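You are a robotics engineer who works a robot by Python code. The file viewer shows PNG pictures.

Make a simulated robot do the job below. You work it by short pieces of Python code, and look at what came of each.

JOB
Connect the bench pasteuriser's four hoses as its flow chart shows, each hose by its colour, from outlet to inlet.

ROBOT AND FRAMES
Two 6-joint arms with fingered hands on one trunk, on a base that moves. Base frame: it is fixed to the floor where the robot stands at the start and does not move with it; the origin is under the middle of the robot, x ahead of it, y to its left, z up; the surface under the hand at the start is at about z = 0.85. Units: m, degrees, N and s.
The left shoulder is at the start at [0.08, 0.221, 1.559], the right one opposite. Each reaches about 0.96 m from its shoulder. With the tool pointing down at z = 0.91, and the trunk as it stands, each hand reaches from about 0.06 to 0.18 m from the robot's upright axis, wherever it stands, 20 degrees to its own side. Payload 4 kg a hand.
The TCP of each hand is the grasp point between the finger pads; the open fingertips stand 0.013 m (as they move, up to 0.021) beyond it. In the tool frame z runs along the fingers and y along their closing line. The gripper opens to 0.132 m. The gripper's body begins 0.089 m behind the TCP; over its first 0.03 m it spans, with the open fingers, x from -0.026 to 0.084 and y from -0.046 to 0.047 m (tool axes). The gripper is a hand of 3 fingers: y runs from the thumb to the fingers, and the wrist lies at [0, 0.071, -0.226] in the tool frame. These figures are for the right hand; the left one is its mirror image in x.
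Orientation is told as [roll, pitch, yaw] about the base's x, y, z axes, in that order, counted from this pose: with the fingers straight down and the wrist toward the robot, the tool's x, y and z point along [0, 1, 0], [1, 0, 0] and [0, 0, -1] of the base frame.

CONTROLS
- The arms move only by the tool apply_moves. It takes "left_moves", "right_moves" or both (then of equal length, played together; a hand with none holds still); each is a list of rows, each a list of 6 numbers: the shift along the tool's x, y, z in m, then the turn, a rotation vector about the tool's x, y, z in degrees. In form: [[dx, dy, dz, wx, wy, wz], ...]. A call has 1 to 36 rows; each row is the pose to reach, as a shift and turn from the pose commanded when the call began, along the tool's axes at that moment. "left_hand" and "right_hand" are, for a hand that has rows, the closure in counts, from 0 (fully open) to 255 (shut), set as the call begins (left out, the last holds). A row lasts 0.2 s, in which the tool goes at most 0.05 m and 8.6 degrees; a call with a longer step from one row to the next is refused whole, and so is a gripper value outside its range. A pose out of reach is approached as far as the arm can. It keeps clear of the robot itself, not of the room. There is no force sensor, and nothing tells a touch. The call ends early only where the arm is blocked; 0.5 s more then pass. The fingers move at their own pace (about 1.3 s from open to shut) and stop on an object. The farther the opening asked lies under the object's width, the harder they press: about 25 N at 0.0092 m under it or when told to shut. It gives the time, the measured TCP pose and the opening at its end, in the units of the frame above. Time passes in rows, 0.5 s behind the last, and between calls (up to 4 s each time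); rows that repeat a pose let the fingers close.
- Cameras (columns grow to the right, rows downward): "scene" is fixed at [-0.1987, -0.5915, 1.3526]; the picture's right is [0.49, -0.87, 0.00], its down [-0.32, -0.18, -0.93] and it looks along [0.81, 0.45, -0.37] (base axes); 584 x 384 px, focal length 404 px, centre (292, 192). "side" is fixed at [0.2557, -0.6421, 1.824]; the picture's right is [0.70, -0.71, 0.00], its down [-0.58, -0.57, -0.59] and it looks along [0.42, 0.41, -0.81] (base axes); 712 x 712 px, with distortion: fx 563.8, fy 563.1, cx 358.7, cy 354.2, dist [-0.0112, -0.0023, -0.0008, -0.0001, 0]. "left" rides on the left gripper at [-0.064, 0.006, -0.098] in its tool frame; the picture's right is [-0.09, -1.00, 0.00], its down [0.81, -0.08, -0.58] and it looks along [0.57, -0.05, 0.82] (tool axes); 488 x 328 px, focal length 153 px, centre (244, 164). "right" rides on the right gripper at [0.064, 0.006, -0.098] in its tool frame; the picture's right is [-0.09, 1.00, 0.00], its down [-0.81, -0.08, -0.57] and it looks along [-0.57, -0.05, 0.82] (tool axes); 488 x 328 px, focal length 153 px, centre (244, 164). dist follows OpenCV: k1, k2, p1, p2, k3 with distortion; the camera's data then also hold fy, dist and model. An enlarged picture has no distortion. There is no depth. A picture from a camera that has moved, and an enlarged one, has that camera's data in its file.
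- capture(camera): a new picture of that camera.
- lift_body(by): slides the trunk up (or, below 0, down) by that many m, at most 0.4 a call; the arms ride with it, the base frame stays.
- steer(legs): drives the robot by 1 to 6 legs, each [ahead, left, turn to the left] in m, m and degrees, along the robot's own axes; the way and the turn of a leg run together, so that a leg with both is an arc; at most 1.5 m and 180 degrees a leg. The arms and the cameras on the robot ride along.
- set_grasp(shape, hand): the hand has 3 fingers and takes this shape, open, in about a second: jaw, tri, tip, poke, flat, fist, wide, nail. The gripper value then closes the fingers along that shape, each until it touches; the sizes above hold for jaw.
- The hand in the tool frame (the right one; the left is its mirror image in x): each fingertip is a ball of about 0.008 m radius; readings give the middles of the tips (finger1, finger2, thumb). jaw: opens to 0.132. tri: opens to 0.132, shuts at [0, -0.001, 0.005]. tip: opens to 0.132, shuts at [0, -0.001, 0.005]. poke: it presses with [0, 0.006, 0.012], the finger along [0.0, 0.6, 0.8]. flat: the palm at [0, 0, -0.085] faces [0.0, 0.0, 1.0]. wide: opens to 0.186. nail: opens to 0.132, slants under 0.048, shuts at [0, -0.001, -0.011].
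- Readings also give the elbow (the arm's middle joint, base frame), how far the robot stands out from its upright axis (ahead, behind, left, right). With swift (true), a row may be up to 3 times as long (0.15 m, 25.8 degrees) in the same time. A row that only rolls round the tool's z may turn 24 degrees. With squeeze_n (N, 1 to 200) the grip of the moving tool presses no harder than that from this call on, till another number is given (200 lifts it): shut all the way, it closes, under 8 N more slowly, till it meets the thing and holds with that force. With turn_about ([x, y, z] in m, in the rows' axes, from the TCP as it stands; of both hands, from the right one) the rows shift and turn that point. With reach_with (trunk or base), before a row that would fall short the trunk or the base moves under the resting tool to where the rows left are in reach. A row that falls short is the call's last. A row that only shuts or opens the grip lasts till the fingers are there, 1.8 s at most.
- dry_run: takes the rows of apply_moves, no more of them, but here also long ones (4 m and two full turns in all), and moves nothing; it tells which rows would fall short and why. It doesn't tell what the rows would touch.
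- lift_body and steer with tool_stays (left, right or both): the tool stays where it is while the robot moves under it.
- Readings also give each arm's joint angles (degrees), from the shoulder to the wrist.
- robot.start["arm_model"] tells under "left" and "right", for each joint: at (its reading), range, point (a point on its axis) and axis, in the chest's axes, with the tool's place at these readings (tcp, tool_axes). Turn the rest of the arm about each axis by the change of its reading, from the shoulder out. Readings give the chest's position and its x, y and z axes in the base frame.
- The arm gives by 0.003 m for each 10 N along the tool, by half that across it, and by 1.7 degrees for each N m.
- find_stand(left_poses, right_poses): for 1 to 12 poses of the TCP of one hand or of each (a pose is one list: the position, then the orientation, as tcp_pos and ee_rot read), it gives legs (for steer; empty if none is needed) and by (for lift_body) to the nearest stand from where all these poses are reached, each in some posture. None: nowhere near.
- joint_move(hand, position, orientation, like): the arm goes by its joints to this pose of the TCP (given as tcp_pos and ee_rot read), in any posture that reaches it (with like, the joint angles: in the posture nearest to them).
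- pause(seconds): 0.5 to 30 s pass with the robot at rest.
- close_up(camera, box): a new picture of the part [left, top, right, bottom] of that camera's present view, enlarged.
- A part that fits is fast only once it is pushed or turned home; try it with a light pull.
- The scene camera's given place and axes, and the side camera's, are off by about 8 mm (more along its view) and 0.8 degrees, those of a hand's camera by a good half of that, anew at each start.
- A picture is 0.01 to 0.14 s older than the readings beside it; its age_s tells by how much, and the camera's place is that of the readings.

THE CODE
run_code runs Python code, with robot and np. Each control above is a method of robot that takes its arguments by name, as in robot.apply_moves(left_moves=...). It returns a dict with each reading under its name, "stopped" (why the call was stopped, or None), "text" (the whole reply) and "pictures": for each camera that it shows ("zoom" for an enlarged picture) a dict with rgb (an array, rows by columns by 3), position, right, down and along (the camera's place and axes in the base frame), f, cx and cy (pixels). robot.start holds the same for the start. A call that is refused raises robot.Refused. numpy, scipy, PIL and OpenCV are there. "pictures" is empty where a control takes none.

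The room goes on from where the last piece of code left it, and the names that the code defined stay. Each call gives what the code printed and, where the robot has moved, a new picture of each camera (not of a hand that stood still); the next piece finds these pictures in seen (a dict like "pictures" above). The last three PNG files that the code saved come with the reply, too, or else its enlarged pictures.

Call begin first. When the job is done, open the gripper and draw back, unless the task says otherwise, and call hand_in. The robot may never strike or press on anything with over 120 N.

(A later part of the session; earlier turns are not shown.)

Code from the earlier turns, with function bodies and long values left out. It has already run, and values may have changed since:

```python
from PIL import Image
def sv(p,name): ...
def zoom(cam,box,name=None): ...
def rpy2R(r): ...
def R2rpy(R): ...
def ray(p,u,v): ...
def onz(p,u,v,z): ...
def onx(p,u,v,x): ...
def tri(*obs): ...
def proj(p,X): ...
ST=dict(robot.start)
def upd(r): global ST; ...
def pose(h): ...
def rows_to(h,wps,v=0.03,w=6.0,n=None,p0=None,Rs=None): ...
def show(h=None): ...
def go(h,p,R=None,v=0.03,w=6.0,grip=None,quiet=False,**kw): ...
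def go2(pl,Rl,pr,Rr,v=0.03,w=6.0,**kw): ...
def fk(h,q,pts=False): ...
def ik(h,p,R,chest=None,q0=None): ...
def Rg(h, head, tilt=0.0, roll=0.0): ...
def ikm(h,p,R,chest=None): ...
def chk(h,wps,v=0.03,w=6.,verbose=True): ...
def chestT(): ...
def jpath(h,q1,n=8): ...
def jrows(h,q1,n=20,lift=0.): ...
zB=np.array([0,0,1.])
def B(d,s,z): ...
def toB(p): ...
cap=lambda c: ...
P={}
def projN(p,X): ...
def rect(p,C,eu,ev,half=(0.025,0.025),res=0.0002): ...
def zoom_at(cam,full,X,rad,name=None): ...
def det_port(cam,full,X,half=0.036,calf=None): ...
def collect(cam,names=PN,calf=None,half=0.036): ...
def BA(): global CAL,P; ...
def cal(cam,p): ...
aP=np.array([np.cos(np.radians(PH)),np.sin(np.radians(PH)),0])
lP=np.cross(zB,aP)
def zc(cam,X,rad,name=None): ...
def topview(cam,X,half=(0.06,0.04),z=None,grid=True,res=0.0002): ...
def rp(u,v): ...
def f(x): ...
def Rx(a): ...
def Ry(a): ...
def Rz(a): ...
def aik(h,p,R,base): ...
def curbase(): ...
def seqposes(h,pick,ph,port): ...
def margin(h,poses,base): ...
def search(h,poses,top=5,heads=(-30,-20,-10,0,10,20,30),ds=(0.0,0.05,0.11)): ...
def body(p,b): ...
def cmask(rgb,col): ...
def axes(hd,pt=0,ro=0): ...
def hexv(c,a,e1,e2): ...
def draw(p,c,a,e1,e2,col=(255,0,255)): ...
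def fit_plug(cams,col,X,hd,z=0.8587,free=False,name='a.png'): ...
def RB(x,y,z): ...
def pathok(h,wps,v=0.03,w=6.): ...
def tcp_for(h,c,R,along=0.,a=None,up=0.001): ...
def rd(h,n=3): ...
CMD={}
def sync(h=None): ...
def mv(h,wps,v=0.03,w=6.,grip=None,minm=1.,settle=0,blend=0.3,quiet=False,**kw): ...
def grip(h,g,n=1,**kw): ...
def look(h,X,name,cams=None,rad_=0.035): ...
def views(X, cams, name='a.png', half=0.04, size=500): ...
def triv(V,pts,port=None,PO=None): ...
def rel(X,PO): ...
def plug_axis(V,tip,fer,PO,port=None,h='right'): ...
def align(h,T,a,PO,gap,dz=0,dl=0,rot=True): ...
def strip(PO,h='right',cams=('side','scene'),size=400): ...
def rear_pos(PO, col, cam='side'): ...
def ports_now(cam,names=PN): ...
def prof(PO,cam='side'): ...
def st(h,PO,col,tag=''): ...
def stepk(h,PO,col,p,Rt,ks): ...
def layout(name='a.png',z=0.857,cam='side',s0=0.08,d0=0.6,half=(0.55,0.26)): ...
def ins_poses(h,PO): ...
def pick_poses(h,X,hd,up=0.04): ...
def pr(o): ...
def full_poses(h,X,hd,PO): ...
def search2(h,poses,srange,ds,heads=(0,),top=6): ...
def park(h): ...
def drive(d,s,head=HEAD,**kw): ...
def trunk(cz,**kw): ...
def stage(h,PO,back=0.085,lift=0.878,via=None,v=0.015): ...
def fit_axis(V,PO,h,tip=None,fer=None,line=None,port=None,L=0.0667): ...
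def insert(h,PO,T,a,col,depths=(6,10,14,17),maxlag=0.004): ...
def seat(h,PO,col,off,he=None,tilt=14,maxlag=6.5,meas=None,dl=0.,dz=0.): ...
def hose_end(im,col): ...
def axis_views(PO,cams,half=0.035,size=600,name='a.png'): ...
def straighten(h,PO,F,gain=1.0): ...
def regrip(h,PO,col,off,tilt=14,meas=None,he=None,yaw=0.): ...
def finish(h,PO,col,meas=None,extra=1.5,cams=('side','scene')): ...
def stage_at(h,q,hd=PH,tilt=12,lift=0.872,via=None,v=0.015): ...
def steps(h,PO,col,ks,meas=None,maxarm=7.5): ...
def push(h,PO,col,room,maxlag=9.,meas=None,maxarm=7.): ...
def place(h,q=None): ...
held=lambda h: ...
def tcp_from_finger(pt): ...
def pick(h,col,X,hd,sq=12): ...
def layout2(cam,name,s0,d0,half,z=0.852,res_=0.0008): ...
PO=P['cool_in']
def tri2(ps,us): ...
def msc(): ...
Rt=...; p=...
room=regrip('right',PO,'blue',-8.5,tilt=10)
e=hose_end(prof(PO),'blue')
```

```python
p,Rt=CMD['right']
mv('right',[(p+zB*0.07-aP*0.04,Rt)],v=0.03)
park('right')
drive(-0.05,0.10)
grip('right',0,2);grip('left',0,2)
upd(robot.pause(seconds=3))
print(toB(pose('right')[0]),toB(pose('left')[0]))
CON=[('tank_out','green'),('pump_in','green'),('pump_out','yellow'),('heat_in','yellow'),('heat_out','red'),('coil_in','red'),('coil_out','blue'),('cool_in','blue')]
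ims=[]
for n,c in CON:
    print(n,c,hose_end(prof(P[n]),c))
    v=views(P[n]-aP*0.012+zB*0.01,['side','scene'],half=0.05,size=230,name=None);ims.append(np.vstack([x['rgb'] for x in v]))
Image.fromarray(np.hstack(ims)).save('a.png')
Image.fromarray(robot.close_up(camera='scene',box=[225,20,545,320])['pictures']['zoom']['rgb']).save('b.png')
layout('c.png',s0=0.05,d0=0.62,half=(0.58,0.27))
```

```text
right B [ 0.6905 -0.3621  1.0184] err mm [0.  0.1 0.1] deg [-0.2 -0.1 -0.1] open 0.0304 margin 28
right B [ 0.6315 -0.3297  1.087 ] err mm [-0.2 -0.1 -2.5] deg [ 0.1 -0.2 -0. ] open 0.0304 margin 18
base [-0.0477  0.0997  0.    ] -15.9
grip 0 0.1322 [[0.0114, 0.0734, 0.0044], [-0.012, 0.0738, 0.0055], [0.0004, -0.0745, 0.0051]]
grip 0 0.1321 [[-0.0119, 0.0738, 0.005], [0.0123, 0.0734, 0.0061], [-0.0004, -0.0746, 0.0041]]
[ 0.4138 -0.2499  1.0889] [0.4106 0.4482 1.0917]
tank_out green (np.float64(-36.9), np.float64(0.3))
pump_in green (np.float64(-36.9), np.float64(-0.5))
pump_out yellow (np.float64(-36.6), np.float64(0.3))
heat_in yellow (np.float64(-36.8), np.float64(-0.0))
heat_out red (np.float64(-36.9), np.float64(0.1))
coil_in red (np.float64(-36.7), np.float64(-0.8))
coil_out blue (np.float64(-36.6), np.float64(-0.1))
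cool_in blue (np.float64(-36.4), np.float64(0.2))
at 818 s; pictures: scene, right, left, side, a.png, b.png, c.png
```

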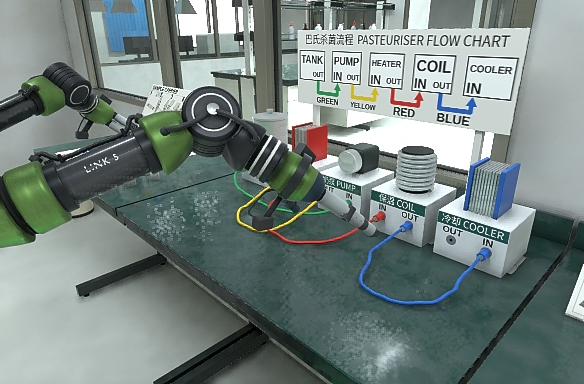

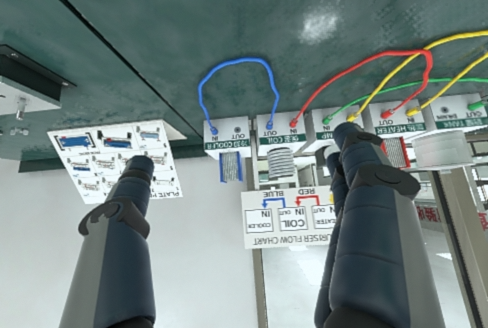

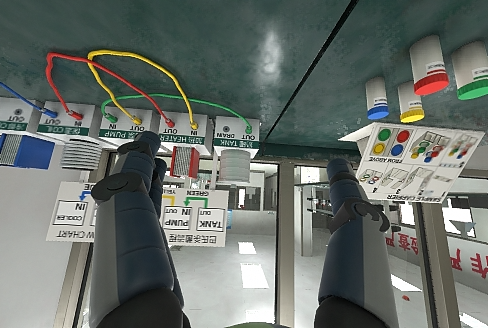

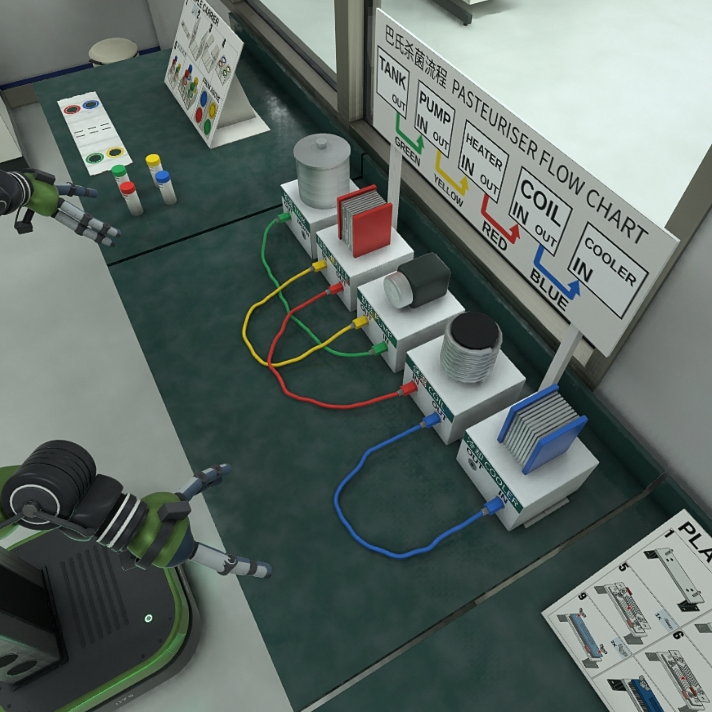

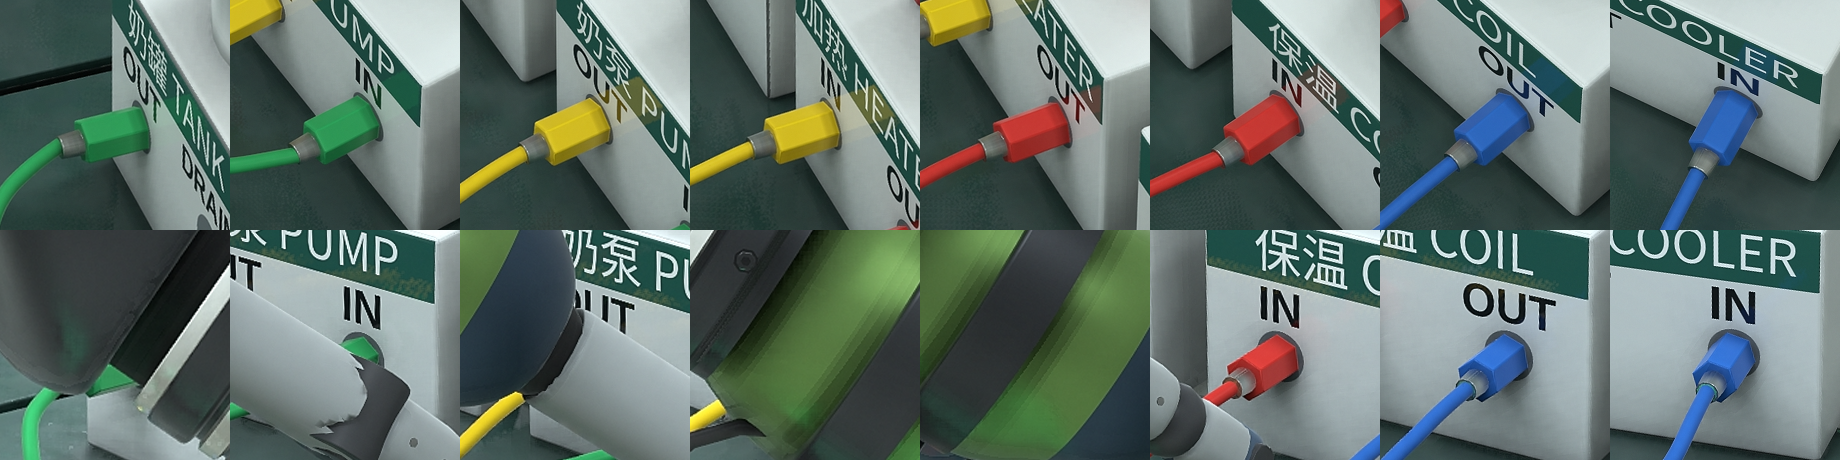

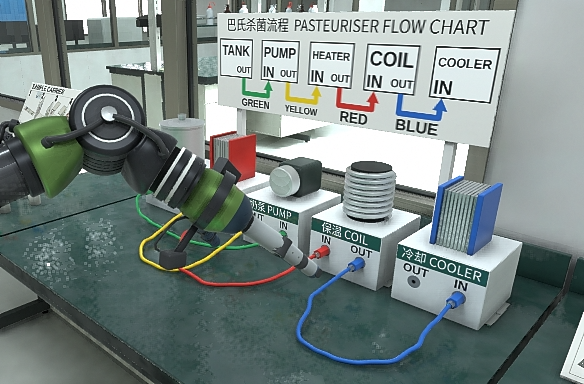

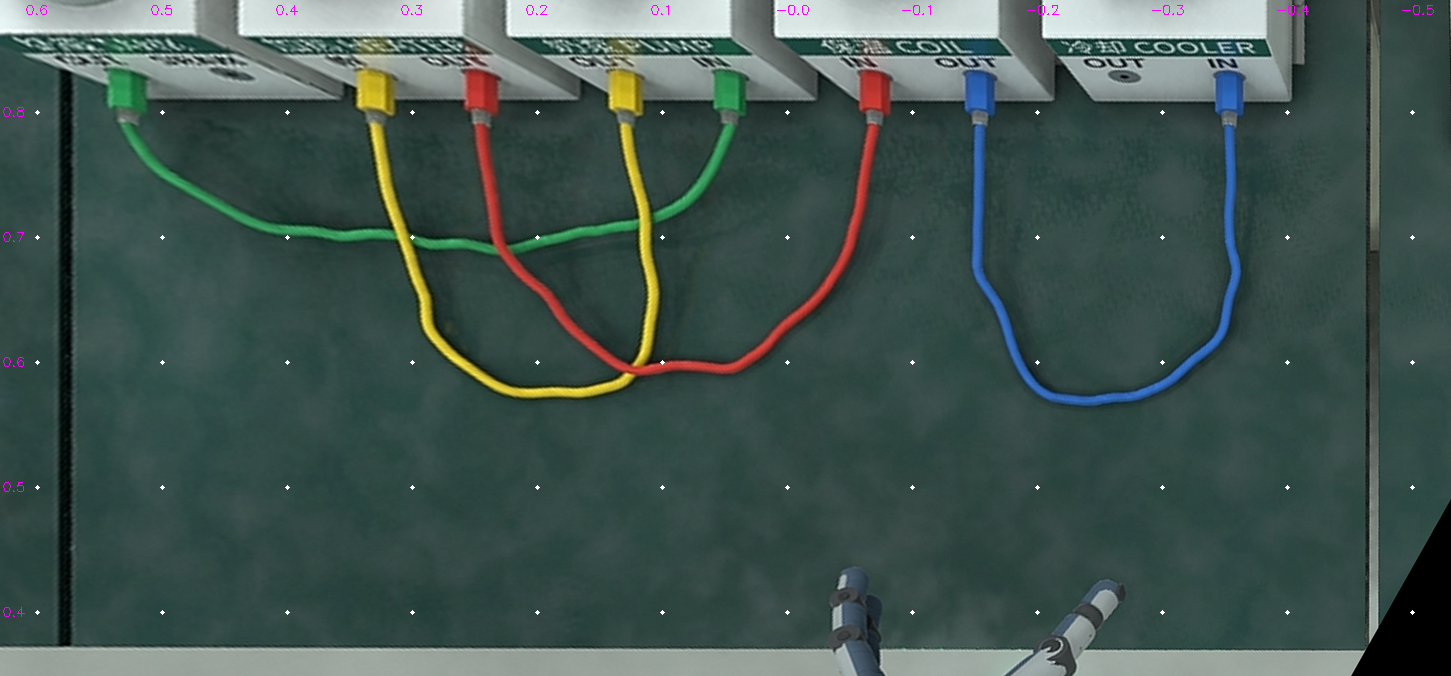

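Request:
hand_in()

```text
Handed in.
```

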